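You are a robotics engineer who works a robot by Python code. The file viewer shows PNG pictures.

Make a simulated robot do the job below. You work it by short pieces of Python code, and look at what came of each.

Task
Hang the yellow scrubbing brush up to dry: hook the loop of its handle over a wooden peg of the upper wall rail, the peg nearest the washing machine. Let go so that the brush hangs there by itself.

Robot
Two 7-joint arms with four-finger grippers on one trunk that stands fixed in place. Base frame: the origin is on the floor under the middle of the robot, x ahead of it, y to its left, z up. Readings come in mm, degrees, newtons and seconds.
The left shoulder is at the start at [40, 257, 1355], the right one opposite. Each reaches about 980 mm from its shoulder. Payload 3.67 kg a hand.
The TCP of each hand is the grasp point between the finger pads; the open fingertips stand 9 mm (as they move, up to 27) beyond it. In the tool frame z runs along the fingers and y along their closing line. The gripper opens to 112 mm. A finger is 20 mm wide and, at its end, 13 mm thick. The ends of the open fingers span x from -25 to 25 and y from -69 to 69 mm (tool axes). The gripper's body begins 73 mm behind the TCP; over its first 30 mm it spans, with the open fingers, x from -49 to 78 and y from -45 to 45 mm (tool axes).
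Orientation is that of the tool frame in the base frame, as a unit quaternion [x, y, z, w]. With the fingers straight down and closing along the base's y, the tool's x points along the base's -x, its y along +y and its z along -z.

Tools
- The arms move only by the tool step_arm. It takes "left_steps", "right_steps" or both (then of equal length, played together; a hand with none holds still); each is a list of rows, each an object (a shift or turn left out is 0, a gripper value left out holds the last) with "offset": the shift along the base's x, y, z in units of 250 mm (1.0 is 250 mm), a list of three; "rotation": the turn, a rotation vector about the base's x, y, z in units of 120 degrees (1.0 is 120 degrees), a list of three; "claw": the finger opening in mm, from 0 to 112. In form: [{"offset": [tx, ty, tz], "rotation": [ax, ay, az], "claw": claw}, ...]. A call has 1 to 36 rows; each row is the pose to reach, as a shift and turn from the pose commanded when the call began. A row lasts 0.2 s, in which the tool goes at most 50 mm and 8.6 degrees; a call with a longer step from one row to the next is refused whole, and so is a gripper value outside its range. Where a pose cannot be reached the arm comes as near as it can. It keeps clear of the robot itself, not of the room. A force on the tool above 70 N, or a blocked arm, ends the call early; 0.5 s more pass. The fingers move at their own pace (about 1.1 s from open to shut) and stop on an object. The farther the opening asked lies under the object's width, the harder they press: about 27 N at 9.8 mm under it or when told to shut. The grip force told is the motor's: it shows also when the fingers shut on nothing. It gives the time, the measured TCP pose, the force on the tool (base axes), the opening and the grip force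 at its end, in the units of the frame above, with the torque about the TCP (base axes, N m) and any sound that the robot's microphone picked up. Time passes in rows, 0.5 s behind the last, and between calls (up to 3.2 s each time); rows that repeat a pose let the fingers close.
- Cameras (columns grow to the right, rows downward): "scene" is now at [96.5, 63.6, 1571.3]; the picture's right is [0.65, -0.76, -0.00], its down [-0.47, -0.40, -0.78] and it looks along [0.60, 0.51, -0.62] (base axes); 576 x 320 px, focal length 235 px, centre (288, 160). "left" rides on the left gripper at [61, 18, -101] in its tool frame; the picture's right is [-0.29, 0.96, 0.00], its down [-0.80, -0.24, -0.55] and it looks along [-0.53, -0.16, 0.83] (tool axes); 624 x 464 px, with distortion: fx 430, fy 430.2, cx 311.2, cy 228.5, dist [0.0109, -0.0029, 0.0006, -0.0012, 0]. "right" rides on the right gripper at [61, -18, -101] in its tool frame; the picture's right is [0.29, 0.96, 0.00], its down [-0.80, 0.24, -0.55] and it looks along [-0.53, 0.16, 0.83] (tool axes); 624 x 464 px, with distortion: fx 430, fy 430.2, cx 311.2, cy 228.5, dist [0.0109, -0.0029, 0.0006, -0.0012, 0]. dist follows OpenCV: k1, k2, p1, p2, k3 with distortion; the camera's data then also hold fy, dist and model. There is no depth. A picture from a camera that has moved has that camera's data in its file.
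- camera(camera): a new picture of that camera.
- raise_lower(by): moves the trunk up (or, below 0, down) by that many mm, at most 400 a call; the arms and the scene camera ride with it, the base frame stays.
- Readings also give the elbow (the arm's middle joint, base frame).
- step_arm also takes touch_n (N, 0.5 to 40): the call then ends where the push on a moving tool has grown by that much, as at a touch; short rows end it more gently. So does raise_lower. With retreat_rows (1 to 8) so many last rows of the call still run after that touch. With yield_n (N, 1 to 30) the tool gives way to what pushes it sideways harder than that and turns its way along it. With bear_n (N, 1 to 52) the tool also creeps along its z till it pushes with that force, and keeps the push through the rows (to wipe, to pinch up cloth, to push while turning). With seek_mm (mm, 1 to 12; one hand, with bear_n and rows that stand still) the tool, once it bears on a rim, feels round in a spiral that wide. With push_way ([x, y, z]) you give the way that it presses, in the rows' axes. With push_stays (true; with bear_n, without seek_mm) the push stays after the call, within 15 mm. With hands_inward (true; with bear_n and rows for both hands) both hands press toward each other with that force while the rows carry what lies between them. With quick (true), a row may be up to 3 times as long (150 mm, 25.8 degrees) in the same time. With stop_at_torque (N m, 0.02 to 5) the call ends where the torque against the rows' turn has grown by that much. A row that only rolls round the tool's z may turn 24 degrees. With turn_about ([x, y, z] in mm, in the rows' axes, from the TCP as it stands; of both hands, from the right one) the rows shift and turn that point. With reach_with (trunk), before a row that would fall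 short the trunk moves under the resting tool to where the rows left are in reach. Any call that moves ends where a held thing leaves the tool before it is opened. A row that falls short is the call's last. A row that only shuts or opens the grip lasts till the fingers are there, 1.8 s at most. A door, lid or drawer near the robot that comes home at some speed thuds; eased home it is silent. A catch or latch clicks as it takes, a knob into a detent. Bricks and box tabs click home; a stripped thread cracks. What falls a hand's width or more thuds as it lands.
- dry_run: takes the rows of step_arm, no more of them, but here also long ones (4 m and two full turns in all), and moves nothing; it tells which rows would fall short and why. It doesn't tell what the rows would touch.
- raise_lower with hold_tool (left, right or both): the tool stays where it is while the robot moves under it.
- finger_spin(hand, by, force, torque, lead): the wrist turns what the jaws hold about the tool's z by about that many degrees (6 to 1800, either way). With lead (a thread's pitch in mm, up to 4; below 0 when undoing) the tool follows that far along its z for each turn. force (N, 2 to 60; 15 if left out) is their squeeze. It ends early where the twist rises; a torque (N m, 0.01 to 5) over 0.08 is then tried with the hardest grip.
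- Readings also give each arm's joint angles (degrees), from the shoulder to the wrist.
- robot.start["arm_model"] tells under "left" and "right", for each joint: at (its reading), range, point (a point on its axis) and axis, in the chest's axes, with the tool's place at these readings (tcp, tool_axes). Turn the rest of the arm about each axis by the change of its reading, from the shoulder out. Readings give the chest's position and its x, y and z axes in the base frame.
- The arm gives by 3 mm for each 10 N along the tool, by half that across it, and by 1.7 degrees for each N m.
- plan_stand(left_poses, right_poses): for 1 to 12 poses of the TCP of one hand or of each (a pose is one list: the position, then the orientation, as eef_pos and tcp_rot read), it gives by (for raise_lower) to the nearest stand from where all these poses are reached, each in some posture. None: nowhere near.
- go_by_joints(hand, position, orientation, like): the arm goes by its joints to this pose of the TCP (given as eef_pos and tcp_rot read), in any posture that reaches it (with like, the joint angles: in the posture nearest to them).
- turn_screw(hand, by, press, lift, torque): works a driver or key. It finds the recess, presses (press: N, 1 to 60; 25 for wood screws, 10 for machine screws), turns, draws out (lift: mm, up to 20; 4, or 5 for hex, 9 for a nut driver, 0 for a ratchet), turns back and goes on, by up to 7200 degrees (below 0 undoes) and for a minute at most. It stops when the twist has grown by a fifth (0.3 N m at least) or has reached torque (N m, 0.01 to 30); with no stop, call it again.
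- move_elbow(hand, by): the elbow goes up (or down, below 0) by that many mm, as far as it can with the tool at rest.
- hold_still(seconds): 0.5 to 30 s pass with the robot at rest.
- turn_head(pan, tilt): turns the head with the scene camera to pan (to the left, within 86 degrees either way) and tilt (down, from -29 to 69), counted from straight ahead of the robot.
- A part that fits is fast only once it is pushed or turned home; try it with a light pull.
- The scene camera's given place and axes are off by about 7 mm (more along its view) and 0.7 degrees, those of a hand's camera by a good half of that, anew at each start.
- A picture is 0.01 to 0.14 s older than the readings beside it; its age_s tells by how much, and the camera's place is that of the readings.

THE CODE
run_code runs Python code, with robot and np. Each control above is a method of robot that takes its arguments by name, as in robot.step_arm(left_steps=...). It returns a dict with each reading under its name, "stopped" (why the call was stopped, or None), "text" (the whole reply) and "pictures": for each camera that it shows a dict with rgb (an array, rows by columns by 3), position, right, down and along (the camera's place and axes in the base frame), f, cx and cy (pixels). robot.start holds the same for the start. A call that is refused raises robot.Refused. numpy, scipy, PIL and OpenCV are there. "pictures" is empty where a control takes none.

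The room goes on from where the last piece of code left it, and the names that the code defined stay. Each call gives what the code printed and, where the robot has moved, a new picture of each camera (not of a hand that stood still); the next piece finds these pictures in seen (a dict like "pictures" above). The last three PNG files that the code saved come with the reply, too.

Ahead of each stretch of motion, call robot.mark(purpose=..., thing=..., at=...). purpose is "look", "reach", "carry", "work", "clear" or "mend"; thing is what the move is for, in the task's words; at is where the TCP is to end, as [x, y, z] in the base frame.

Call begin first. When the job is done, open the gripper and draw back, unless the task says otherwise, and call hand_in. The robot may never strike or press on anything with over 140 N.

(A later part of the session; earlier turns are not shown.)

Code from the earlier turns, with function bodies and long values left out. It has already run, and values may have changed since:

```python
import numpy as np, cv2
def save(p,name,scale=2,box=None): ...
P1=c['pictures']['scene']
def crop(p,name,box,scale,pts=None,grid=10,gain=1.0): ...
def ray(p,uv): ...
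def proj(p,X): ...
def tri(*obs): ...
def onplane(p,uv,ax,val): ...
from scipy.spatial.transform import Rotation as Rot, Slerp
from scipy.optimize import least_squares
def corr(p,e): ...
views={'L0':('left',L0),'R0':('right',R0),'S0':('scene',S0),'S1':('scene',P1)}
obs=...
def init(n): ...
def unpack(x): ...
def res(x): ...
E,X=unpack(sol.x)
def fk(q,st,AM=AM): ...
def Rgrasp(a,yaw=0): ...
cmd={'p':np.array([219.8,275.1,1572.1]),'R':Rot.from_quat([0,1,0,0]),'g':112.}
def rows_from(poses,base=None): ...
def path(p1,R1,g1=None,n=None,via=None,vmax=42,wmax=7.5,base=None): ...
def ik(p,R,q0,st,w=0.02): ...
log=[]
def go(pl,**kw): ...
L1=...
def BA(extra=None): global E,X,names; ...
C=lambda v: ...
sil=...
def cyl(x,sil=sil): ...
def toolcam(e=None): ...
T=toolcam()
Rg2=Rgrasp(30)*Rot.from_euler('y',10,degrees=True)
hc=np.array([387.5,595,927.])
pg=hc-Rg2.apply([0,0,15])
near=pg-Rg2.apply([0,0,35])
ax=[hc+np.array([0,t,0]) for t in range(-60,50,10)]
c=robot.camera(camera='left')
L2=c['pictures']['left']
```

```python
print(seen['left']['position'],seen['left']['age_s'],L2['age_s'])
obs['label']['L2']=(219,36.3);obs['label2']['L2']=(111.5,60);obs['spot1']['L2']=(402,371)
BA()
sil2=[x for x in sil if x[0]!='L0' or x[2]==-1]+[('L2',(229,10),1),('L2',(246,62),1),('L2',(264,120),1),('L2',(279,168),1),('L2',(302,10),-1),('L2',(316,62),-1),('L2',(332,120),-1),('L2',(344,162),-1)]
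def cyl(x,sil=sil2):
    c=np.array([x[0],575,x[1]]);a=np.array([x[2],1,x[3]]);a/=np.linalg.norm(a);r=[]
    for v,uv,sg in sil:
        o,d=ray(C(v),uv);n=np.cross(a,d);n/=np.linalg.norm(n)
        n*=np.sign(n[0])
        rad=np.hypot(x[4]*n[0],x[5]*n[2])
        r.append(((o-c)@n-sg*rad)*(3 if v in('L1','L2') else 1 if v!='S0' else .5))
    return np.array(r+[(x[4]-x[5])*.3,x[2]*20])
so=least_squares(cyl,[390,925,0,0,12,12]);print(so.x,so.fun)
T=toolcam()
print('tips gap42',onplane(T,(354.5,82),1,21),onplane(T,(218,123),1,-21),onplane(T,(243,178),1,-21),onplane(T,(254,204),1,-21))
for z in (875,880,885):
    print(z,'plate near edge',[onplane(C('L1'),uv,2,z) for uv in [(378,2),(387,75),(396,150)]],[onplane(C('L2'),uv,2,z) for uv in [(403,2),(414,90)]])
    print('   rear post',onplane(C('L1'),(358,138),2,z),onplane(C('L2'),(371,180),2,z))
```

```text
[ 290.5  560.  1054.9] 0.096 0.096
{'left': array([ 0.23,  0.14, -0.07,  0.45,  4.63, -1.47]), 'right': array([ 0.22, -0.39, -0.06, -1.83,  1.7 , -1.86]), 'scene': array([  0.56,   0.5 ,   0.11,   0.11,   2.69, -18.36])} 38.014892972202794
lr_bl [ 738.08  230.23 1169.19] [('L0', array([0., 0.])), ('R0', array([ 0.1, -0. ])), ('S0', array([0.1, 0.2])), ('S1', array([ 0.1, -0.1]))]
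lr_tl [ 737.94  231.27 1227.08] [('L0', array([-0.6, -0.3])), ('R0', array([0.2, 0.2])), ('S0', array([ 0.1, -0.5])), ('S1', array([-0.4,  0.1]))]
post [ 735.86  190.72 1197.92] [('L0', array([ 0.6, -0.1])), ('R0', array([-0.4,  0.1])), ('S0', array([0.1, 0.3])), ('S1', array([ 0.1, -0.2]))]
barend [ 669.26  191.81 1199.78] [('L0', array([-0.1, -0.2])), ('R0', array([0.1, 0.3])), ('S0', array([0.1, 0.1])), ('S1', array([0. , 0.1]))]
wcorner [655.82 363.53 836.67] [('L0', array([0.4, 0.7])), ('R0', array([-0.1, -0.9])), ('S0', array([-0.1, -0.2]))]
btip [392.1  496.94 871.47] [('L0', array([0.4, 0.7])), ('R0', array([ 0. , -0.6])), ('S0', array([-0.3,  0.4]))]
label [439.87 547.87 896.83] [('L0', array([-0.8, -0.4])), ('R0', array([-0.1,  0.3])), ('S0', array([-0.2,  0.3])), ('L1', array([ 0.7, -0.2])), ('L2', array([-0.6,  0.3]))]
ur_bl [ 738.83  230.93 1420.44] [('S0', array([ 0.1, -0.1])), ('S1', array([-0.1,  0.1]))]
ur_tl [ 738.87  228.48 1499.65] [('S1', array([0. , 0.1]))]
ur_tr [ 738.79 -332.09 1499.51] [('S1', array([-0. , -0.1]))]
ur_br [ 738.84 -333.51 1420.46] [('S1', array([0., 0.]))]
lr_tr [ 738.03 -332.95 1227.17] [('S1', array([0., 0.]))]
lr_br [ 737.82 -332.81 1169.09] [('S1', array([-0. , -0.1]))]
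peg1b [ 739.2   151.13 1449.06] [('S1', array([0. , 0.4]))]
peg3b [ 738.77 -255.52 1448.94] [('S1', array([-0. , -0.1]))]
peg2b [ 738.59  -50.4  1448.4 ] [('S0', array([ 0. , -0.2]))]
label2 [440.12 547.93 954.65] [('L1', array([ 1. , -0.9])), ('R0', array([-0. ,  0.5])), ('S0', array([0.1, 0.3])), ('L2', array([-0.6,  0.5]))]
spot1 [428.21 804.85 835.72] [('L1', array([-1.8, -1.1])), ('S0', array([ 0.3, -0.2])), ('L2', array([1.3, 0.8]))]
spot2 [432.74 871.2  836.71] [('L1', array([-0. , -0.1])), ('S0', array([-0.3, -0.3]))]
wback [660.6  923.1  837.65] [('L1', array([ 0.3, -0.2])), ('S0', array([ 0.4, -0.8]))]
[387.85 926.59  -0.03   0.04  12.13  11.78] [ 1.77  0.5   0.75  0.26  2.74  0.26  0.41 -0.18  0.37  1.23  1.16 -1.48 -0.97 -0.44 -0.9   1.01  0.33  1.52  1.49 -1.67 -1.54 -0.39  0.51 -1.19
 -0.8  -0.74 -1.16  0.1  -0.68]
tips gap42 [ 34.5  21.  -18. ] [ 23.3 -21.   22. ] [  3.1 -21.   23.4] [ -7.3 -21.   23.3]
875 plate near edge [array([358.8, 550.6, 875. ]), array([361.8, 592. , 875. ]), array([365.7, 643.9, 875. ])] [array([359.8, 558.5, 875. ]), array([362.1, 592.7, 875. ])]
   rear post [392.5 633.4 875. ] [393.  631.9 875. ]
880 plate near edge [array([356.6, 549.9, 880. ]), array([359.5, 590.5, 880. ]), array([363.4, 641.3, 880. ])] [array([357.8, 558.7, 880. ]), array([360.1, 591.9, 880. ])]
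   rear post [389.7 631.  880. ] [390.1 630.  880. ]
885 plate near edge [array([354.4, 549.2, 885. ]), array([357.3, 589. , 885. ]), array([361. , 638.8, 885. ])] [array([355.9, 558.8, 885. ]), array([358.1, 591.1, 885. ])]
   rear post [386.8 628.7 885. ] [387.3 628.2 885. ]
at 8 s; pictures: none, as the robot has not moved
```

```python
hc=np.array([388.3,595,926.5]);pg=hc-Rg2.apply([0,0,15])
pl=path(pg,Rg2,42,n=4)+[(pg,Rg2,42),(pg,Rg2,26),(pg,Rg2,13),(pg,Rg2,13),(pg,Rg2,13)]
r=go(pl);rG=r
L3=robot.camera(camera='left')['pictures']['left'];views['L3']=('left',L3)
crop(L3,'a.png',(0,0,624,464),2,grid=50,pts=proj(C('L3'),ax+[X['label'],X['label2'],X['spot1']]),gain=1.3)
```

```text
{'stopped': None, 't': 10.8, 'left_eef_pos': [378.9, 597.1, 940.9], 'left_tcp_rot': [-0.666, 0.695, -0.242, 0.122], 'left_wrist_force': [0.2, 0.2, 1.7], 'left_mean force': [0.13, 0.24, 1.49], 'left_ft_torque': [-0.05, -0.07, 0.03], 'left_finger_gap': 25.9, 'left_finger_force': 26.8, 'left_joint angles': [60.1, 109.1, -101.0, 108.5, -65.2, 21.9, -116.5], 'left_elbow': [-38.5, 598.0, 1391.5], "left joints allow a turn about the tool's z of": [60.0, -360.0], 'chest position': [3.5, 4.3, 1353.2]}
err [-2.01 -0.5   1.61] [-0.13  0.07  0.2 ]
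at 11 s; pictures: scene, left, a.png
```

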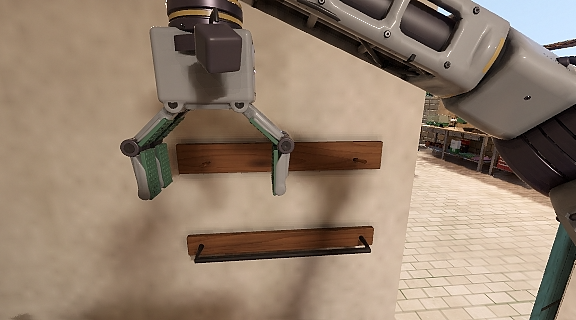

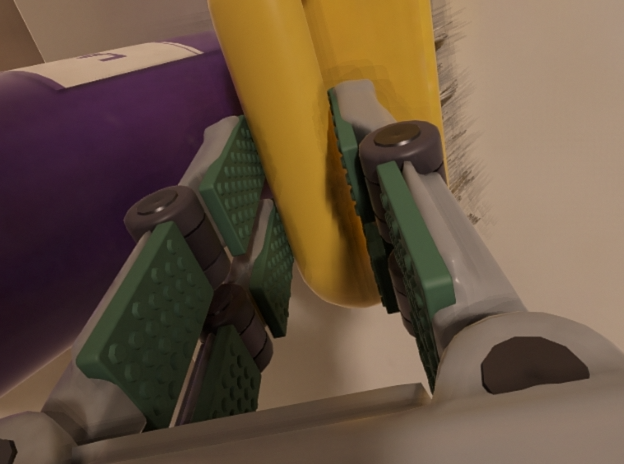

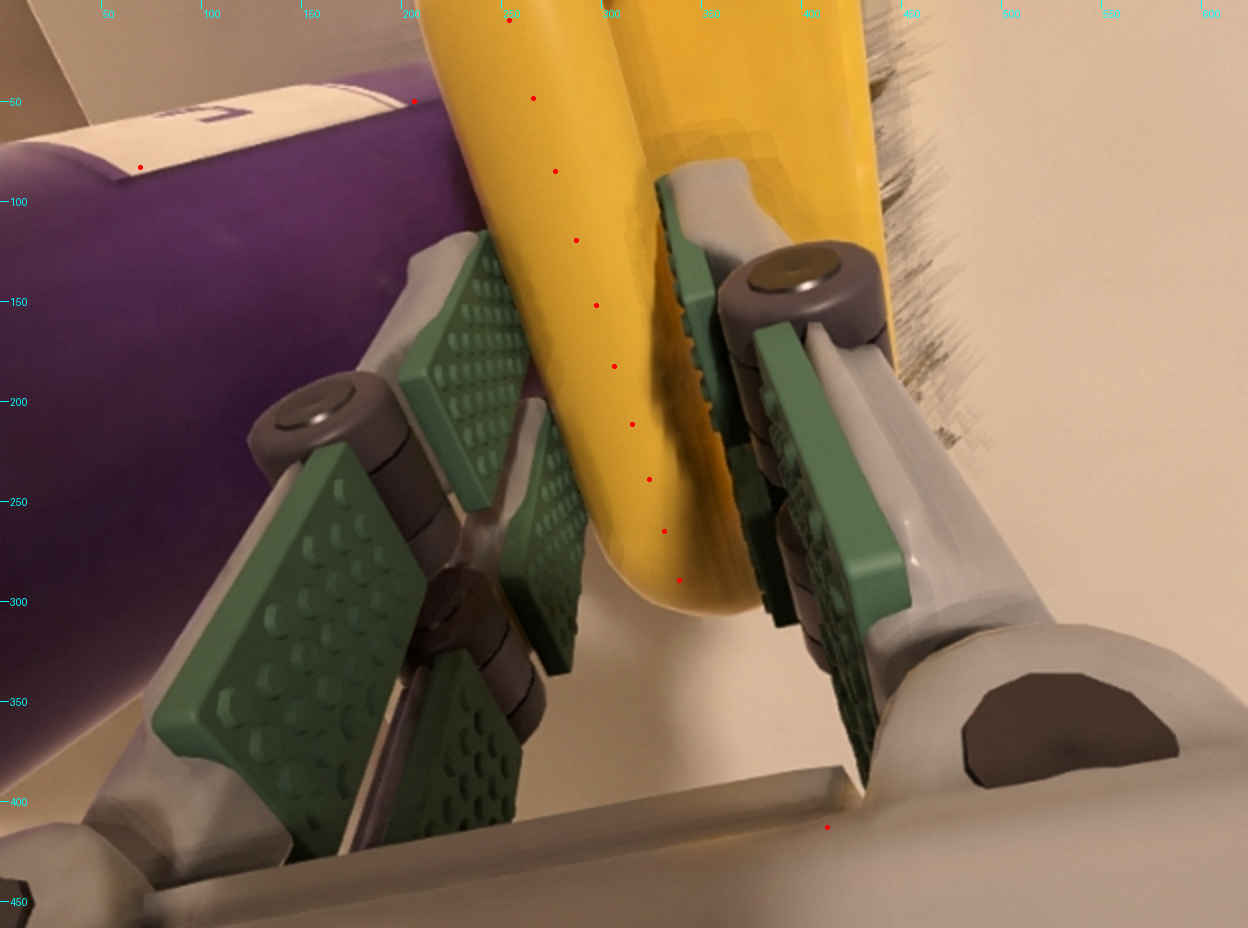

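```python
for n in ('label','label2','spot1'): obs[n].pop('L2')
crop(L3,'b.png',(40,20,240,110),6,grid=10,gain=1.4)
obs['label']['L3']=(203,52);obs['label2']['L3']=(65,87)
BA()
for z in (875,880):
    print(z,'plate near edge',[onplane(C('L1'),uv,2,z) for uv in [(378,2),(387,75),(396,150)]],[onplane(C('L3'),uv,2,z) for uv in [(430.5,2),(441,110),(448.5,182)]])
so=least_squares(lambda x:cyl(x,[a for a in sil2 if a[0]!='L2']),[390,925,0,0,12,12]);print(so.x,so.fun)
so=least_squares(lambda x:cyl(x,[a for a in sil2 if a[0]!='L2']+[('L3',(218,40),1),('L3',(240,108),1),('L3',(307,30),-1),('L3',(322,85),-1)]*3),[390,925,0,0,12,12]);print(so.x,so.fun)
crop(L3,'a.png',(190,0,470,320),4,grid=10,gain=1.4)
```

```text
{'left': array([-0.04,  0.17, -0.16,  0.46,  0.32,  1.46]), 'right': array([ 0.24, -0.36, -0.09, -1.86,  0.9 , -1.1 ]), 'scene': array([  0.5 ,   0.49,   0.07,  -0.19,   3.4 , -17.65])} 18.114114184500536
lr_bl [ 738.34  230.74 1167.21] [('L0', array([0. , 0.1])), ('R0', array([ 0.1, -0. ])), ('S0', array([0.1, 0.2])), ('S1', array([ 0., -0.]))]
lr_tl [ 738.33  231.86 1224.99] [('L0', array([-0.5, -0.2])), ('R0', array([0.2, 0.1])), ('S0', array([ 0.1, -0.5])), ('S1', array([-0.5,  0.2]))]
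post [ 736.29  191.24 1195.83] [('L0', array([ 0.5, -0.1])), ('R0', array([-0.4,  0.1])), ('S0', array([0.1, 0.3])), ('S1', array([ 0. , -0.1]))]
barend [ 669.52  192.28 1197.69] [('L0', array([-0.1, -0.1])), ('R0', array([0.1, 0.2])), ('S0', array([0. , 0.1])), ('S1', array([-0. ,  0.2]))]
wcorner [652.89 362.05 840.62] [('L0', array([0.1, 0.6])), ('R0', array([ 0.1, -0.8])), ('S0', array([ 0. , -0.6]))]
btip [390.98 494.65 873.92] [('L0', array([0.3, 0.5])), ('R0', array([-0.1, -0.5])), ('S0', array([-0.1,  0.1]))]
label [438.78 546.55 898.07] [('L0', array([-0.3, -0.7])), ('R0', array([-0. ,  0.4])), ('S0', array([-0.2,  0. ])), ('L1', array([-0.6,  0.1])), ('L3', array([ 0.3, -0.1]))]
ur_bl [ 739.33  231.53 1418.74] [('S0', array([ 0.1, -0.1])), ('S1', array([-0.1,  0.1]))]
ur_tl [ 739.35  228.94 1498.03] [('S1', array([0., 0.]))]
ur_tr [ 739.32 -331.7  1497.99] [('S1', array([-0., -0.]))]
ur_br [ 739.4  -333.23 1418.87] [('S1', array([0. , 0.1]))]
lr_tr [ 738.6  -332.91 1225.23] [('S1', array([0. , 0.1]))]
lr_br [ 738.34 -332.79 1167.21] [('S1', array([0., 0.]))]
peg1b [ 739.65  151.55 1447.54] [('S1', array([0. , 0.3]))]
peg3b [ 739.29 -255.17 1447.44] [('S1', array([-0., -0.]))]
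peg2b [ 739.13  -49.99 1446.97] [('S0', array([ 0. , -0.1]))]
label2 [438.85 546.79 954.36] [('L1', array([ 0.3, -0.1])), ('R0', array([-0.1,  0.2])), ('S0', array([0.1, 0.3])), ('L3', array([-0.1,  0.1]))]
spot1 [422.87 797.47 840.64] [('L1', array([0., 0.])), ('S0', array([0.1, 0. ]))]
spot2 [429.44 862.28 840.67] [('L1', array([ 0., -0.])), ('S0', array([ 0. , -0.1]))]
wback [653.13 914.98 841.3 ] [('L1', array([ 0.2, -0.1])), ('S0', array([ 0.3, -0.6]))]
875 plate near edge [array([359.2, 549.3, 875. ]), array([362.1, 590.1, 875. ]), array([365.8, 641.2, 875. ])] [array([358.9, 553.8, 875. ]), array([361.1, 587.7, 875. ]), array([362.6, 614.7, 875. ])]
880 plate near edge [array([357. , 548.5, 880. ]), array([359.8, 588.5, 880. ]), array([363.5, 638.6, 880. ])] [array([357.3, 553.8, 880. ]), array([359.3, 586.6, 880. ]), array([360.8, 612.7, 880. ])]
[386.37 928.17  -0.02  -0.    11.69  11.62] [-0.27 -0.71  0.34  0.48  1.07 -0.88 -0.24 -0.5   0.69  1.39  1.13 -1.28 -1.29  0.47 -0.5   0.85  0.08  1.    0.91  0.02 -0.35]
[386.79 927.33  -0.03   0.02  11.97  11.17] [ 0.93 -0.    0.56  0.32  1.94 -0.34 -0.06 -0.54  0.71  1.45  1.22 -1.46 -1.26 -0.18 -0.93  0.74  0.05  1.03  1.01 -1.   -0.61 -0.8  -0.8  -1.
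 -0.61 -0.8  -0.8  -1.   -0.61 -0.8  -0.8   0.24 -0.5 ]
at 11 s; pictures: b.png, a.png
```

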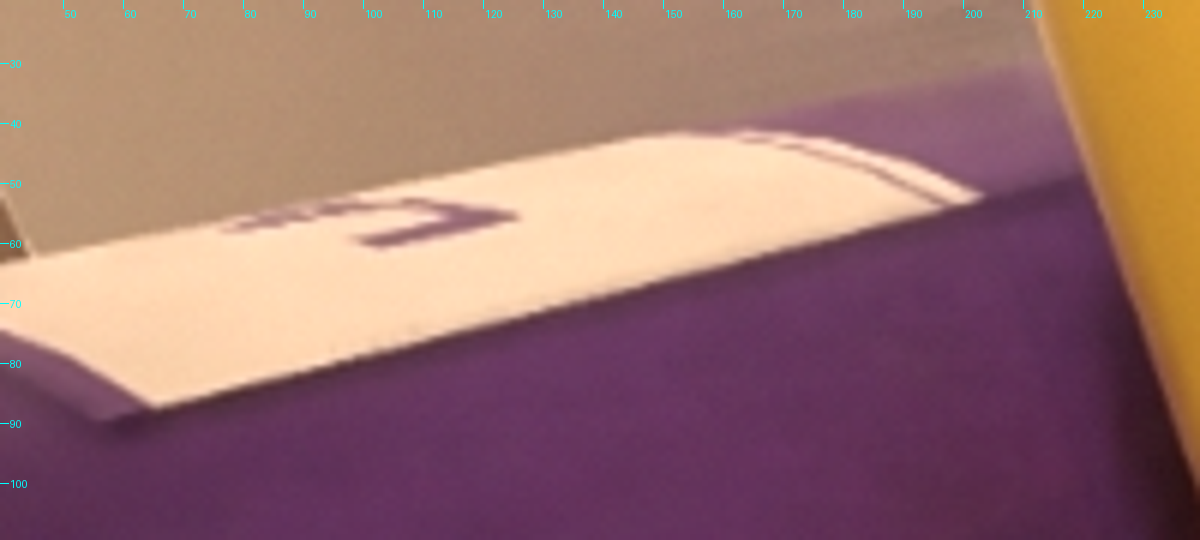

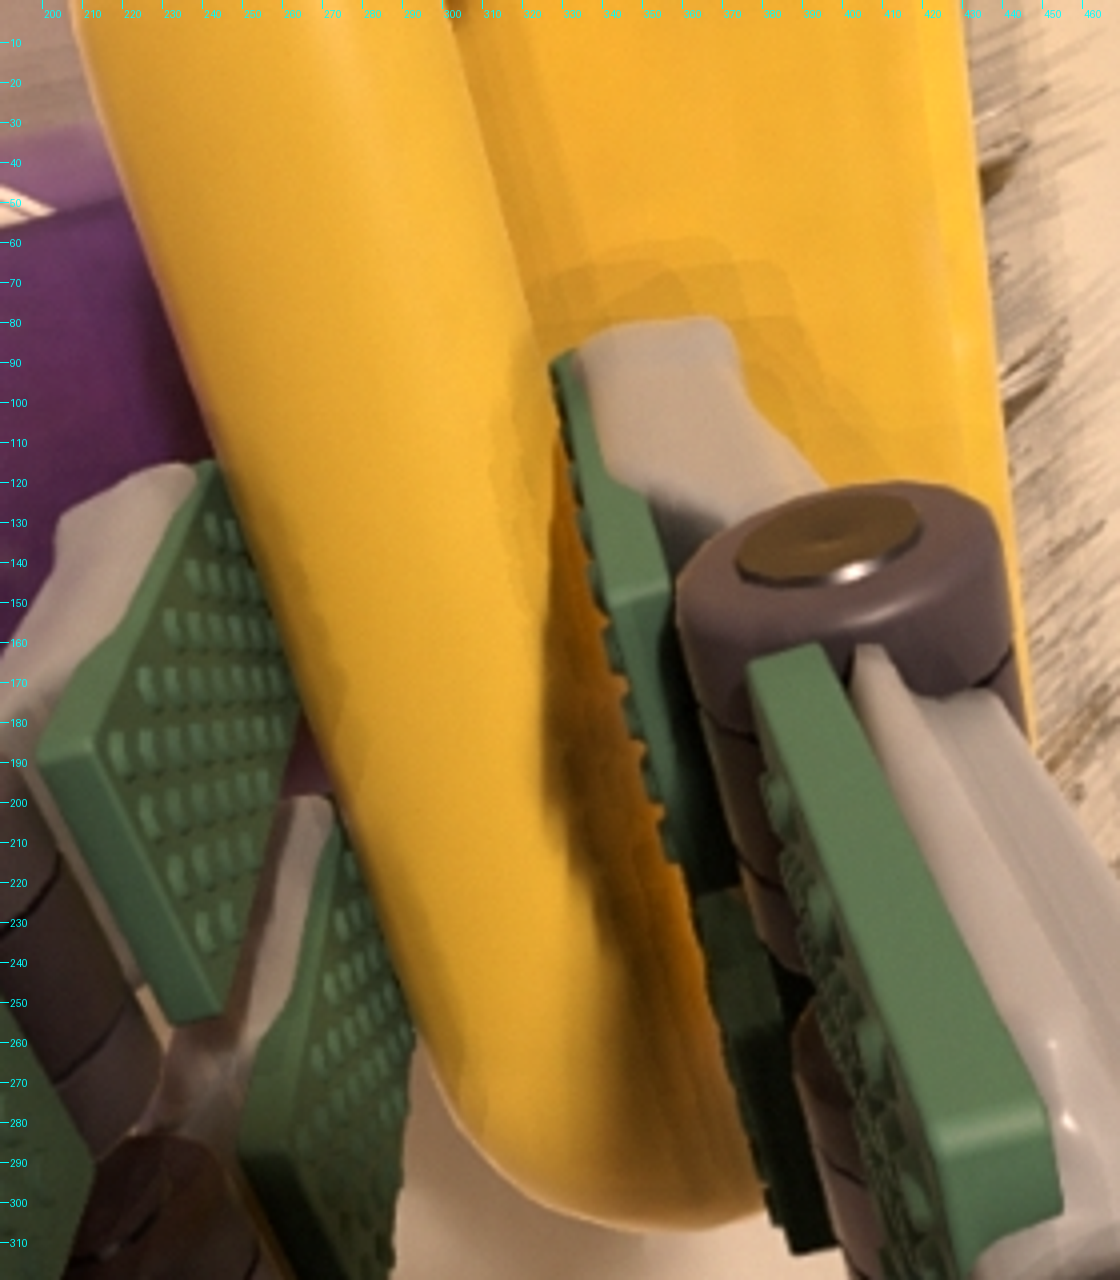

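```python
RG=Rot.from_quat(rG['left_tcp_rot']);pG=np.array(rG['left_eef_pos'])
def b2t(P): return RG.inv().apply(np.array(P,float)-pG)
Rh=Rot.from_euler('x',-90,degrees=True)*Rg2
print('loop pt in tool',b2t([387.5,551,900]),'in hang axes',Rh.apply(b2t([387.5,551,900])))
T=toolcam()
def camat(p,R):
    q=dict(T);q['position']=p+R.apply(T['position'])
    for k in('right','down','along'):q[k]=R.apply(T[k])
    return q
prehook=np.array([605,193,1425.])
pl=path(prehook,Rh,13,via=[(345,600,1080),(300,540,1330),(480,260,1420)],vmax=46)
pts=np.array([[387.5,494,875],[420,530,845],[420,530,880],[412,655,845],[360,530,845],[365,655,845]]);ptsT=b2t(pts)
for p,R,g in pl:
    W=p+R.apply(ptsT)
    print(p.round(0),round(np.degrees((R*Rg2.inv()).magnitude())),proj(camat(p,R),[[739.5,151.5,1447.5],[675,151.5,1458]]).round(0).ravel(),W.min(0).round(0),W.max(0).round(0))
print(robot.dry_run(left_steps=rows_from(pl))['text'])
```

```text
loop pt in tool [38.43 13.14 47.14] in hang axes [  8.49 -40.99  46.04]
[380. 598. 942.] 0 [1295.  469. 1343.  489.] [361. 494. 846.] [421. 655. 881.]
[378. 598. 949.] 2 [1207.  472. 1353.  521.] [359. 493. 852.] [419. 653. 890.]
[375. 597. 962.] 3 [ 917.  422. 1359.  572.] [356. 491. 863.] [416. 650. 905.]
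[371. 596. 980.] 6 [-229.   40. 1303.  621.] [352. 487. 879.] [412. 644. 927.]
[ 366.  594. 1006.] 10 [-7411. -3186.   812.   475.] [347. 481. 901.] [407. 635. 957.]
[ 361.  588. 1038.] 14 [-157873.  -84507.   -4408.   -2469.] [342. 472. 931.] [402. 622. 998.]
[ 356.  579. 1075.] 19 [-1.14e+10 -7.24e+09 -2.42e+05 -1.67e+05] [337. 460. 965.] [ 397.  604. 1045.]
[ 354.  566. 1113.] 23 [3.29e+05 2.41e+05 3.13e+10 2.51e+10] [ 335.  446. 1002.] [ 395.  582. 1093.]
[ 354.  550. 1150.] 28 [ 4043.  3324. 70456. 64051.] [ 335.  428. 1038.] [ 395.  556. 1141.]
[ 358.  530. 1187.] 33 [-420. -424.  873.  816.] [ 339.  408. 1075.] [ 399.  527. 1188.]
[ 364.  507. 1222.] 38 [-455. -515. -440. -596.] [ 345.  385. 1111.] [ 405.  495. 1233.]
[ 374.  481. 1256.] 43 [-297. -397. -323. -525.] [ 355.  360. 1146.] [ 415.  459. 1277.]
[ 387.  452. 1287.] 47 [-171. -286. -178. -389.] [ 368.  334. 1179.] [ 428.  421. 1318.]
[ 404.  421. 1315.] 52 [ -81. -196.  -73. -276.] [ 385.  304. 1210.] [ 445.  381. 1356.]
[ 423.  388. 1341.] 57 [ -18. -122.    1. -188.] [ 404.  271. 1240.] [ 464.  340. 1391.]
[ 445.  355. 1363.] 62 [  28.  -60.   54. -116.] [ 426.  239. 1266.] [ 486.  298. 1422.]
[ 470.  321. 1382.] 67 [ 60.  -8.  93. -56.] [ 451.  207. 1290.] [ 511.  257. 1450.]
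[ 497.  289. 1397.] 71 [ 82.  37. 122.  -6.] [ 478.  176. 1311.] [ 538.  217. 1474.]
[ 524.  258. 1409.] 76 [ 97.  76. 143.  35.] [ 505.  149. 1330.] [ 565.  183. 1493.]
[ 549.  234. 1417.] 80 [107. 105. 160.  65.] [ 530.  128. 1343.] [ 590.  163. 1507.]
[ 570.  217. 1421.] 84 [113. 124. 172.  84.] [ 551.  114. 1353.] [ 611.  149. 1516.]
[ 585.  205. 1423.] 87 [117. 136. 183.  95.] [ 566.  105. 1360.] [ 626.  140. 1522.]
[ 596.  198. 1425.] 88 [121. 142. 192. 101.] [ 577.  100. 1364.] [ 637.  135. 1526.]
[ 603.  194. 1425.] 90 [124. 145. 198. 104.] [ 584.   98. 1366.] [ 644.  133. 1527.]
[ 605.  193. 1425.] 90 [125. 146. 200. 104.] [ 586.   97. 1367.] [ 646.  132. 1528.]
every row is in reach
at 11 s; pictures: scene
```

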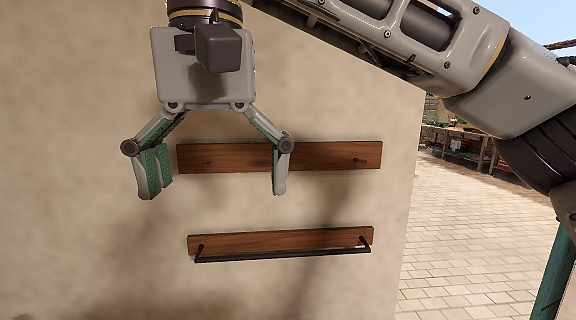

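```python
prehook=np.array([600,193,1420.])
pl=path(prehook,Rh,13,via=[(350,590,1040),(330,390,1220),(490,220,1400)],vmax=46)
wy=[];ok=True
for p,R,g in pl:
    W=p+R.apply(ptsT);w=p-R.apply([0,0,221]);wy.append(w[1])
    print(p.round(0),w.round(0),W.min(0).round(0),W.max(0).round(0))
    if W[:,0].max()>422 and W[:,1].max()>500 and W[:,2].min()<1150: ok=False
d=robot.dry_run(left_steps=rows_from(pl))['text'];print(d,max(wy),ok)
if ok and max(wy)<655 and 'every row' in d:
    robot.mark(purpose="carry",thing="yellow scrubbing brush",at=[698,193,1400])
    r=go(pl+[pl[-1]]);r4=r
    L4=robot.camera(camera='left')['pictures']['left'];views['L4']=('left',L4)
    S4=robot.camera(camera='scene')['pictures']['scene'];views['S4']=('scene',S4)
    crop(L4,'a.png',(0,0,624,464),2,grid=50,pts=proj(C('L4'),[X['peg1b'],X['ur_bl'],X['ur_tl'],[675,151.5,1458]]),gain=1.3)
    crop(S4,'b.png',(130,110,280,260),7,gain=1.3)
```

```text
[380. 597. 941.] [ 272.  637. 1129.] [361. 494. 845.] [421. 655. 880.]
[379. 597. 946.] [ 270.  640. 1133.] [360. 492. 849.] [420. 653. 886.]
[377. 595. 954.] [ 268.  644. 1140.] [358. 489. 855.] [418. 648. 897.]
[374. 591. 967.] [ 265.  648. 1150.] [355. 482. 865.] [415. 640. 912.]
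[370. 584. 983.] [ 261.  651. 1164.] [351. 472. 880.] [411. 627. 934.]
[ 366.  573. 1005.] [ 258.  652. 1180.] [347. 457. 899.] [407. 608. 963.]
[ 364.  555. 1032.] [ 255.  648. 1201.] [345. 437. 923.] [405. 582. 999.]
[ 363.  534. 1061.] [ 254.  640. 1221.] [344. 414. 950.] [ 404.  552. 1038.]
[ 364.  510. 1091.] [ 256.  629. 1242.] [345. 389. 979.] [ 405.  519. 1078.]
[ 368.  484. 1121.] [ 259.  614. 1263.] [ 349.  362. 1009.] [ 409.  484. 1118.]
[ 375.  456. 1153.] [ 266.  598. 1283.] [ 356.  334. 1041.] [ 416.  448. 1159.]
[ 384.  427. 1184.] [ 275.  579. 1303.] [ 365.  306. 1073.] [ 425.  410. 1200.]
[ 395.  398. 1215.] [ 286.  559. 1321.] [ 376.  279. 1106.] [ 436.  372. 1241.]
[ 409.  369. 1245.] [ 300.  537. 1338.] [ 390.  252. 1139.] [ 450.  334. 1281.]
[ 426.  340. 1275.] [ 317.  516. 1354.] [ 407.  223. 1172.] [ 467.  297. 1320.]
[ 444.  313. 1303.] [ 335.  494. 1367.] [ 425.  196. 1203.] [ 485.  261. 1357.]
[ 465.  287. 1329.] [ 356.  473. 1379.] [ 446.  171. 1234.] [ 506.  227. 1391.]
[ 487.  263. 1353.] [ 378.  452. 1387.] [ 468.  149. 1263.] [ 528.  196. 1423.]
[ 510.  242. 1374.] [ 401.  434. 1393.] [ 491.  131. 1290.] [ 551.  168. 1452.]
[ 534.  224. 1391.] [ 425.  417. 1395.] [ 515.  116. 1313.] [ 575.  150. 1477.]
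[ 555.  212. 1403.] [ 446.  404. 1395.] [ 536.  106. 1331.] [ 596.  141. 1495.]
[ 571.  203. 1411.] [ 462.  394. 1392.] [ 552.  101. 1344.] [ 612.  136. 1507.]
[ 584.  198. 1416.] [ 475.  388. 1388.] [ 565.   98. 1353.] [ 625.  133. 1515.]
[ 593.  195. 1419.] [ 484.  384. 1385.] [ 574.   97. 1358.] [ 634.  132. 1520.]
[ 598.  193. 1420.] [ 489.  382. 1382.] [ 579.   97. 1361.] [ 639.  132. 1522.]
[ 600.  193. 1420.] [ 491.  381. 1382.] [ 581.   97. 1362.] [ 641.  132. 1523.]
every row is in reach 651.6304918873857 True
{'stopped': None, 't': 16.5, 'left_eef_pos': [597.8, 194.3, 1420.0], 'left_tcp_rot': [0.556, -0.322, 0.663, 0.384], 'left_wrist_force': [-0.5, -0.9, -1.9], 'left_ft_torque': [0.05, 0.0, 0.0], 'left_finger_gap': 25.9, 'left_finger_force': 26.2, 'left_joint angles': [74.8, 77.1, -70.0, 114.7, 10.4, 23.3, -98.2], 'left_elbow': [148.0, 591.6, 1342.8], "left joints allow a turn about the tool's z of": [130.0, -300.0], 'chest position': [5.6, 3.5, 1358.6]}
err [-2.2  1.3  0. ] [-0.03 -0.02 -0.16]
at 17 s; pictures: scene, left, a.png, b.png
```

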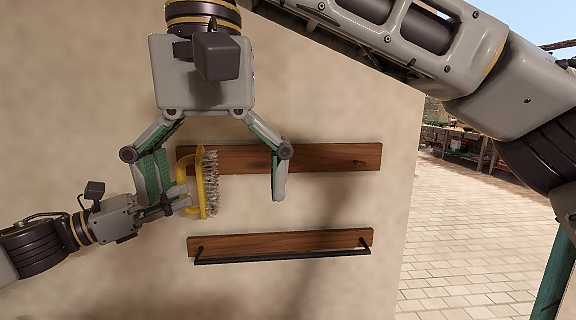

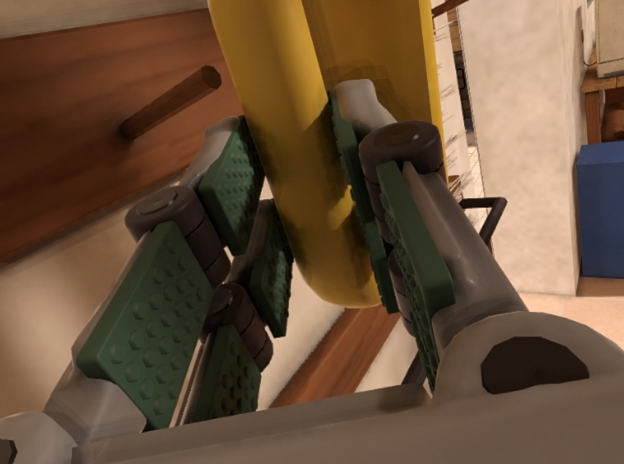

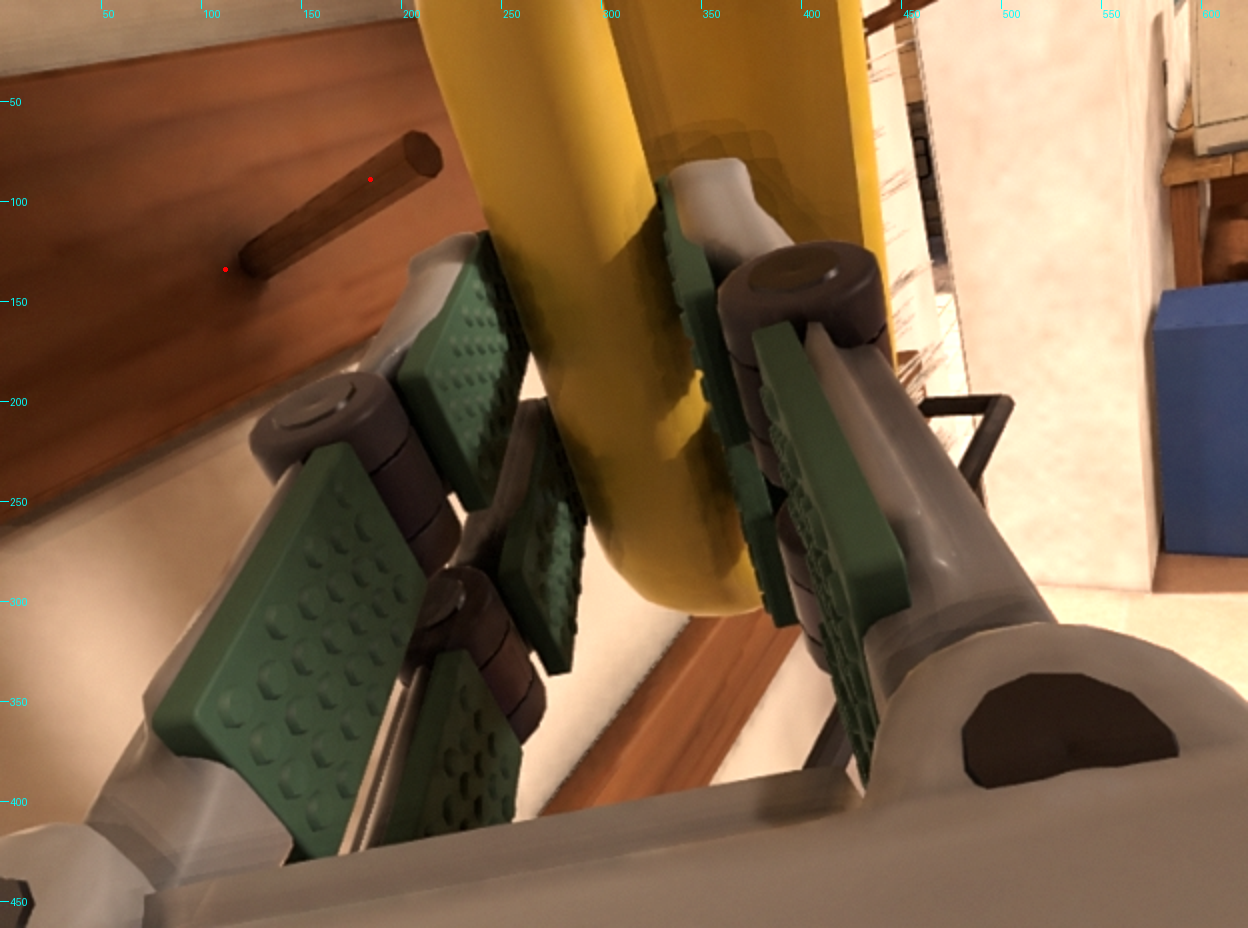

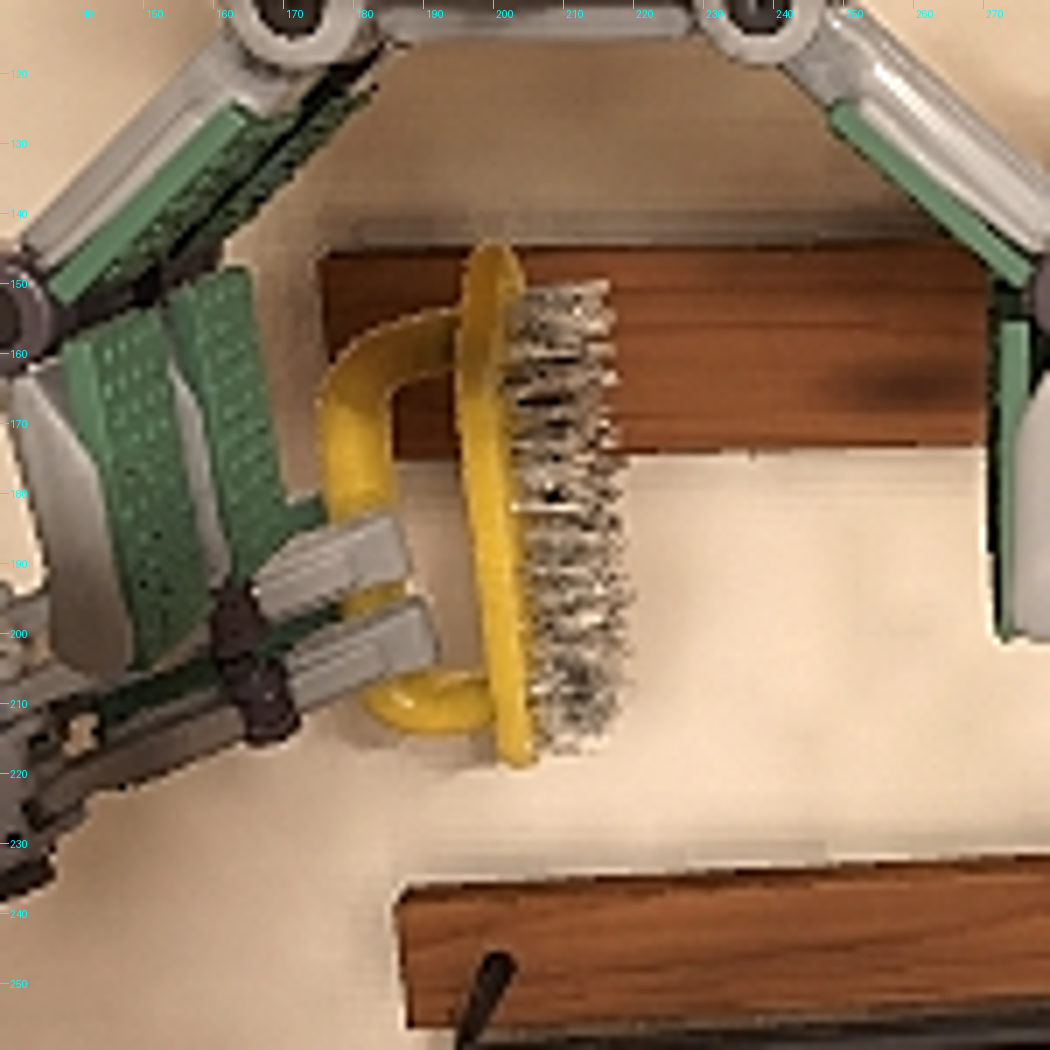

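```python
crop(L4,'a.png',(100,50,240,150),8,gain=2.2)
crop(P1,'b.png',(195,152,220,175),30,gain=1.8,grid=2)
crop(P1,'c.png',(345,150,375,172),30,gain=1.8,grid=2)
print(S4['position'],S4['along'],P1['position'],P1['along'],L4['position'])
```

```text
[ 130.2   -6.3 1617.2] [ 0.96 -0.08 -0.26] [ 127.9   -6.8 1612.4] [ 0.96 -0.08 -0.26] [ 528.1  278.7 1461. ]
at 17 s; pictures: a.png, b.png, c.png
```

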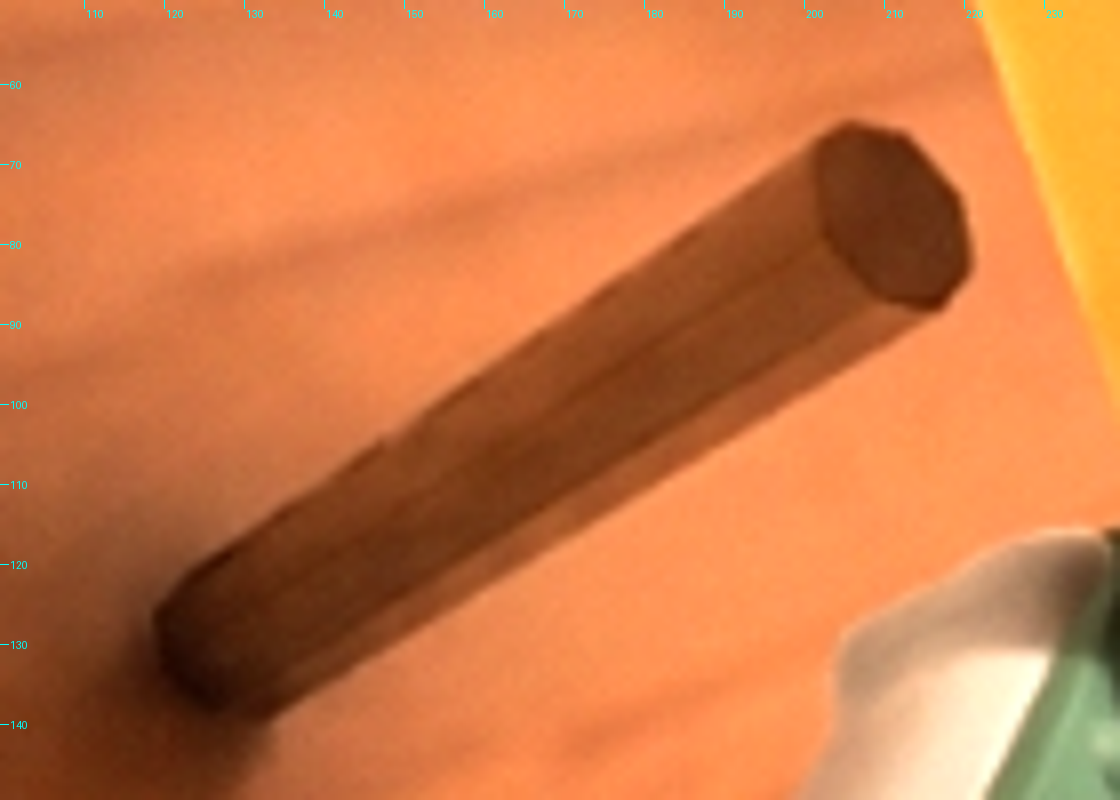

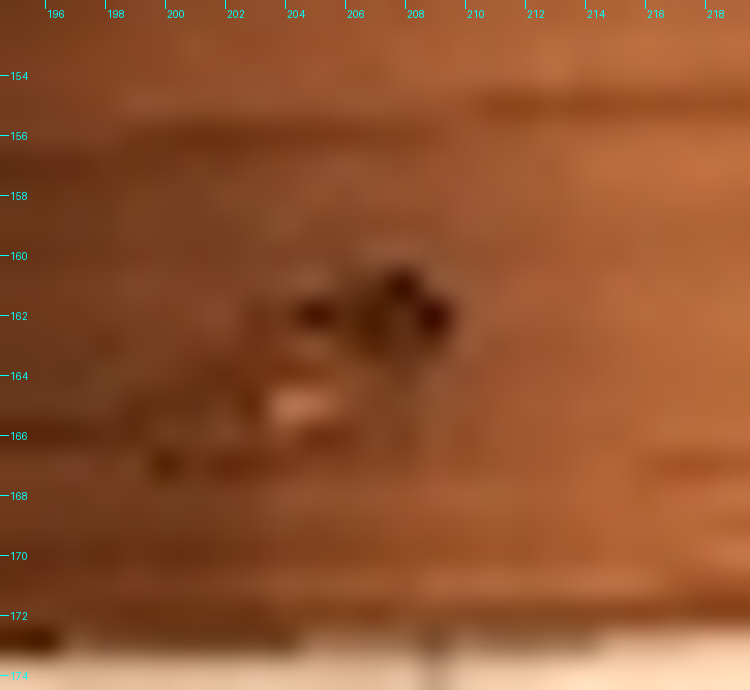

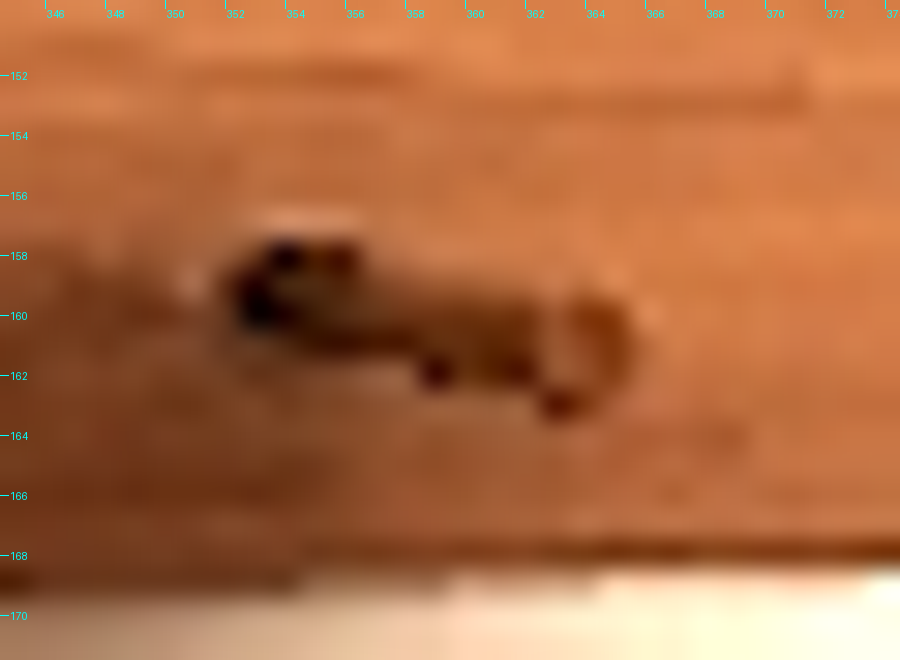

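```python
obs['peg1b']['L4']=(127,130)
obs['peg1t']={'L4':(211,76.3)}
obs['peg3t']={'S1':(363.7,161.3)}
obs['barend2']={'S1':(369.5,250.5),'L4':(503,201.5)}
obs['lr_tl']['S4']=(186.2,238.7);obs['ur_tl']['S4']=(175.3,145.8);obs['post']['S4']=(200.6,247.6)
X['peg1t']=np.array([665,150,1460.]);X['peg3t']=np.array([665,-255,1460.]);X['barend2']=np.array([669,-295,1197.])
R4=Rot.from_quat(r4['left_tcp_rot']);p4=np.array(r4['left_eef_pos'])
def g2w(P,p=p4,R=R4): return p+R.apply(b2t(P))
def extra(E_,X_):
    r=[(X_['peg1t'][1]-X_['peg1b'][1])/.5,(X_['peg3t'][1]-X_['peg3b'][1])/.5,(X_['peg3t'][0]-X_['peg1t'][0])/1,(X_['peg3t'][2]-X_['peg1t'][2])/1,(X_['barend2'][0]-X_['barend'][0])/3,(X_['barend2'][2]-X_['barend'][2])/2]
    r+=list((proj(corr(S4,E_['scene']),g2w(X_['btip']))[0]-(199.7,144.3))/1.2)
    return r
BA(extra)
print(extra(E,X))
o,d=ray(C('L4'),(211,76.3));print('dia',24/430*((X['peg1t']-o)@C('L4')['along']))
# brush outline from the scene camera, in the grasp-time frame
def w2g(P,p=p4,R=R4): return pG+RG.apply(R.inv().apply(np.array(P)-p))
xm=g2w([387.5,575,900])[0];print(xm)
for n,uv in dict(tip=(199.7,144.3),htop=(175.5,170),hunder=(185.3,172),hunder2=(186,181),corner1=(186,166.5),corner2=(189,164.2),corner3=(194.5,163.3),rearin=(195,205.8),rearout=(193,214.3)).items():
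    print(n,w2g(onplane(C('S4'),uv,0,xm)).round(1))
for n,uv in dict(platetop=(195,170),platetop2=(196,182),platetop3=(198.3,200),platebot=(202,170),bristle=(218,170)).items():
    print(n,w2g(onplane(C('S4'),uv,0,xm-24)).round(1),w2g(onplane(C('S4'),uv,0,xm-29)).round(1))
```

```text
{'left': array([-0.07,  0.07,  0.01, -0.32, -0.62,  1.05]), 'right': array([ 0.29, -0.4 ,  0.01, -1.92,  0.4 , -0.56]), 'scene': array([  0.56,   0.5 ,   0.1 ,   0.63,   4.41, -17.85])} 20.953364714496033
lr_bl [ 735.09  228.58 1169.26] [('L0', array([-0. ,  0.1])), ('R0', array([0.1, 0. ])), ('S0', array([0.1, 0.2])), ('S1', array([ 0., -0.]))]
lr_tl [ 734.97  229.46 1226.84] [('L0', array([-0.7, -0.2])), ('R0', array([0.1, 0.1])), ('S0', array([ 0.2, -0.4])), ('S1', array([-0.4,  0.2])), ('S4', array([-0.5,  0. ]))]
post [ 732.9   189.33 1197.65] [('L0', array([ 0.6, -0.2])), ('R0', array([-0.3,  0.1])), ('S0', array([0.1, 0.4])), ('S1', array([ 0. , -0.1])), ('S4', array([ 0.1, -0.3]))]
barend [ 667.    190.53 1199.07] [('L0', array([-0. , -0.1])), ('R0', array([0. , 0.1])), ('S0', array([0. , 0.2])), ('S1', array([-0. ,  0.2]))]
wcorner [650.71 359.73 843.82] [('L0', array([0.1, 0.6])), ('R0', array([ 0.1, -0.7])), ('S0', array([ 0. , -0.5]))]
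btip [390.26 492.31 877.14] [('L0', array([0.1, 0.7])), ('R0', array([ 0.1, -0.6])), ('S0', array([-0.2, -0. ]))]
label [438.83 545.31 898.74] [('L0', array([-0.1, -0.7])), ('R0', array([-0.1,  0.5])), ('S0', array([-0.2,  0. ])), ('L1', array([-0.5,  0.1])), ('L3', array([ 0.2, -0.1]))]
ur_bl [ 731.8  228.  1420.6] [('S0', array([ 0.2, -0.1])), ('S1', array([-0.2,  0.2]))]
ur_tl [ 731.87  225.66 1499.28] [('S1', array([-0.2, -0. ])), ('S4', array([0.2, 0.1]))]
ur_tr [ 731.74 -328.99 1499.09] [('S1', array([-0. , -0.1]))]
ur_br [ 731.86 -330.47 1420.7 ] [('S1', array([0. , 0.1]))]
lr_tr [ 735.14 -332.09 1227.  ] [('S1', array([0. , 0.1]))]
lr_br [ 734.92 -331.95 1169.23] [('S1', array([-0., -0.]))]
peg1b [ 731.91  148.29 1449.01] [('S1', array([0.2, 0.4])), ('L4', array([-0., -0.]))]
peg3b [ 731.33 -252.23 1449.01] [('S1', array([-0.3, -0. ]))]
peg2b [ 731.53  -50.11 1448.23] [('S0', array([ 0. , -0.2]))]
label2 [438.91 545.44 954.86] [('L1', array([ 0.5, -0.1])), ('R0', array([-0.3,  0.3])), ('S0', array([0.1, 0.3])), ('L3', array([-0.2,  0.1]))]
spot1 [422.5  793.91 843.86] [('L1', array([0., 0.])), ('S0', array([ 0.1, -0. ]))]
spot2 [429.25 858.29 843.91] [('L1', array([ 0.1, -0. ])), ('S0', array([ 0.1, -0.2]))]
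wback [651.49 910.27 844.47] [('L1', array([ 0.2, -0.1])), ('S0', array([ 0.3, -0.5]))]
peg1t [ 662.14  148.26 1460.99] [('L4', array([-0.,  0.]))]
peg3t [ 662.27 -252.16 1460.99] [('S1', array([0.3, 0. ]))]
barend2 [ 665.53 -292.19 1198.03] [('S1', array([-0.1, -0.1])), ('L4', array([-0. , -0.1]))]
[np.float64(-0.069158122935562), np.float64(0.1501992323048853), np.float64(0.13458405240066895), np.float64(0.00259161553708509), np.float64(-0.48962498366487733), np.float64(-0.5215696968325574), np.float64(0.2879204086394793), np.float64(0.2645043542915223)]
dia 9.551283451724327
606.2579462446635
tip [387.9 491.1 877.1]
htop [387.6 545.4 931.3]
hunder [387.6 550.3 911.9]
hunder2 [387.5 570.5 912.6]
corner1 [387.7 538.3 909.2]
corner2 [387.7 533.4 902.6]
corner3 [387.7 531.6 891.3]
rearin [387.3 628.9 899.3]
rearout [387.3 649.2 905.4]
platetop [363.7 539.1 884.3] [358.7 537.6 882.8]
platetop2 [363.6 564.8 884.7] [358.6 563.  883.2]
platetop3 [363.5 604.7 883.7] [358.5 602.5 882.2]
platebot [363.7 539.5 870.6] [358.7 538.  869.3]
bristle [363.8 540.3 839. ] [358.8 538.7 838. ]
at 17 s; pictures: none, as the robot has not moved
```

```python
Rh2=Rot.from_euler('x',-80,degrees=True)*Rg2
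lp=b2t([387.5,548,899.5])
bias=np.array([1.5,-1.0,0])
def tcp_for(P,R=Rh2,l=lp): return np.array(P,float)-R.apply(l)+bias
pa=tcp_for([630,148.3,1461]);pb=tcp_for([694,148.3,1460])
print(cmd['p'],pa,pb)
l0=cmd['p']+cmd['R'].apply(lp)-bias
pl=[]
N=20
for i in range(1,N+1):
    x=l0[0]+(694-l0[0])*i/N
    u=min(1,i/6);u=u*u*(3-2*u)
    R=Rot.from_rotvec((Rh2*cmd['R'].inv()).as_rotvec()*u)*cmd['R']
    P=[x,l0[1]+(148.3-l0[1])*u,l0[2]+(1460.5-l0[2])*u]
    pl.append((tcp_for(P,R),R,13))
print([p[0].round(0) for p in pl[:8]])
d=robot.dry_run(left_steps=rows_from(pl))['text'];print(d)
if 'every row' in d:
    robot.mark(purpose="carry",thing="yellow scrubbing brush",at=[float(v) for v in pl[-1][0]])
    r=go(pl,touch_n=4);r5=r;print(r['text'])
    L5=robot.camera(camera='left')['pictures']['left'];views['L5']=('left',L5)
    S5=robot.camera(camera='scene')['pictures']['scene'];views['S5']=('scene',S5)
    crop(L5,'a.png',(0,0,624,464),2,grid=50,pts=proj(C('L5'),[X['peg1b'],X['peg1t']]),gain=1.5)
    crop(S5,'b.png',(160,125,250,225),10,gain=1.5,pts=proj(C('S5'),[X['peg1b'],X['peg1t']]))
```

```text
[ 600.  193. 1420.] [ 623.02  196.69 1419.92] [ 687.02  196.69 1418.92]
[array([ 604.,  193., 1420.]), array([ 609.,  194., 1420.]), array([ 613.,  195., 1420.]), array([ 617.,  196., 1419.]), array([ 622.,  196., 1419.]), array([ 626.,  197., 1419.]), array([ 630.,  197., 1419.]), array([ 635.,  197., 1419.])]
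every row is in reach
{'stopped': None, 't': 21.1, 'left_eef_pos': [685.7, 195.6, 1418.9], 'left_tcp_rot': [0.587, -0.377, 0.634, 0.334], 'left_wrist_force': [-0.8, -0.2, -2.3], 'left_ft_torque': [0.07, 0.01, 0.0], 'left_finger_gap': 25.9, 'left_finger_force': 26.3, 'left_joint angles': [87.1, 65.5, -78.8, 96.9, -12.4, 29.7, -80.3], 'left_elbow': [214.9, 565.5, 1359.8], "left joints allow a turn about the tool's z of": [120.0, -290.0], 'chest position': [5.9, 2.2, 1358.9]}
err [-1.32 -1.09 -0.52] [-0.22 -0.06  0.  ]
t: 21.1
left_eef_pos: [685.7, 195.6, 1418.9]
left_tcp_rot: [0.587, -0.377, 0.634, 0.334]
left_wrist_force: [-0.8, -0.2, -2.3]
left_ft_torque: [0.07, 0.01, 0.0]
left_finger_gap: 25.9
left_finger_force: 26.3
left_joint angles: [87.1, 65.5, -78.8, 96.9, -12.4, 29.7, -80.3]
left_elbow: [214.9, 565.5, 1359.8]
right_eef_pos: [348.6, 47.6, 1529.4]
right_tcp_rot: [0.002, 1.0, 0.0, -0.001]
right_wrist_force: [-0.1, 0.1, -1.2]
right_ft_torque: [-0.03, 0.0, -0.01]
right_finger_gap: 112.2
right_finger_force: 0.0
right_joint angles: [128.5, 14.7, -73.8, 89.3, -50.0, 112.1, -91.7]
right_elbow: [306.3, -316.8, 1585.7]
left joints allow a turn about the tool's z of: [120.0, -290.0]
trunk travel left (down, up): [-480.0, 34.0]
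chest position: [5.9, 2.2, 1358.9]
chest axes: [[1.0, 0.0, -0.0047], [0.0, 1.0, -0.0016], [0.0047, 0.0016, 1.0]]
head pan, tilt: [-5.0, 14.9]
at 21 s; pictures: scene, left, a.png, b.png
```

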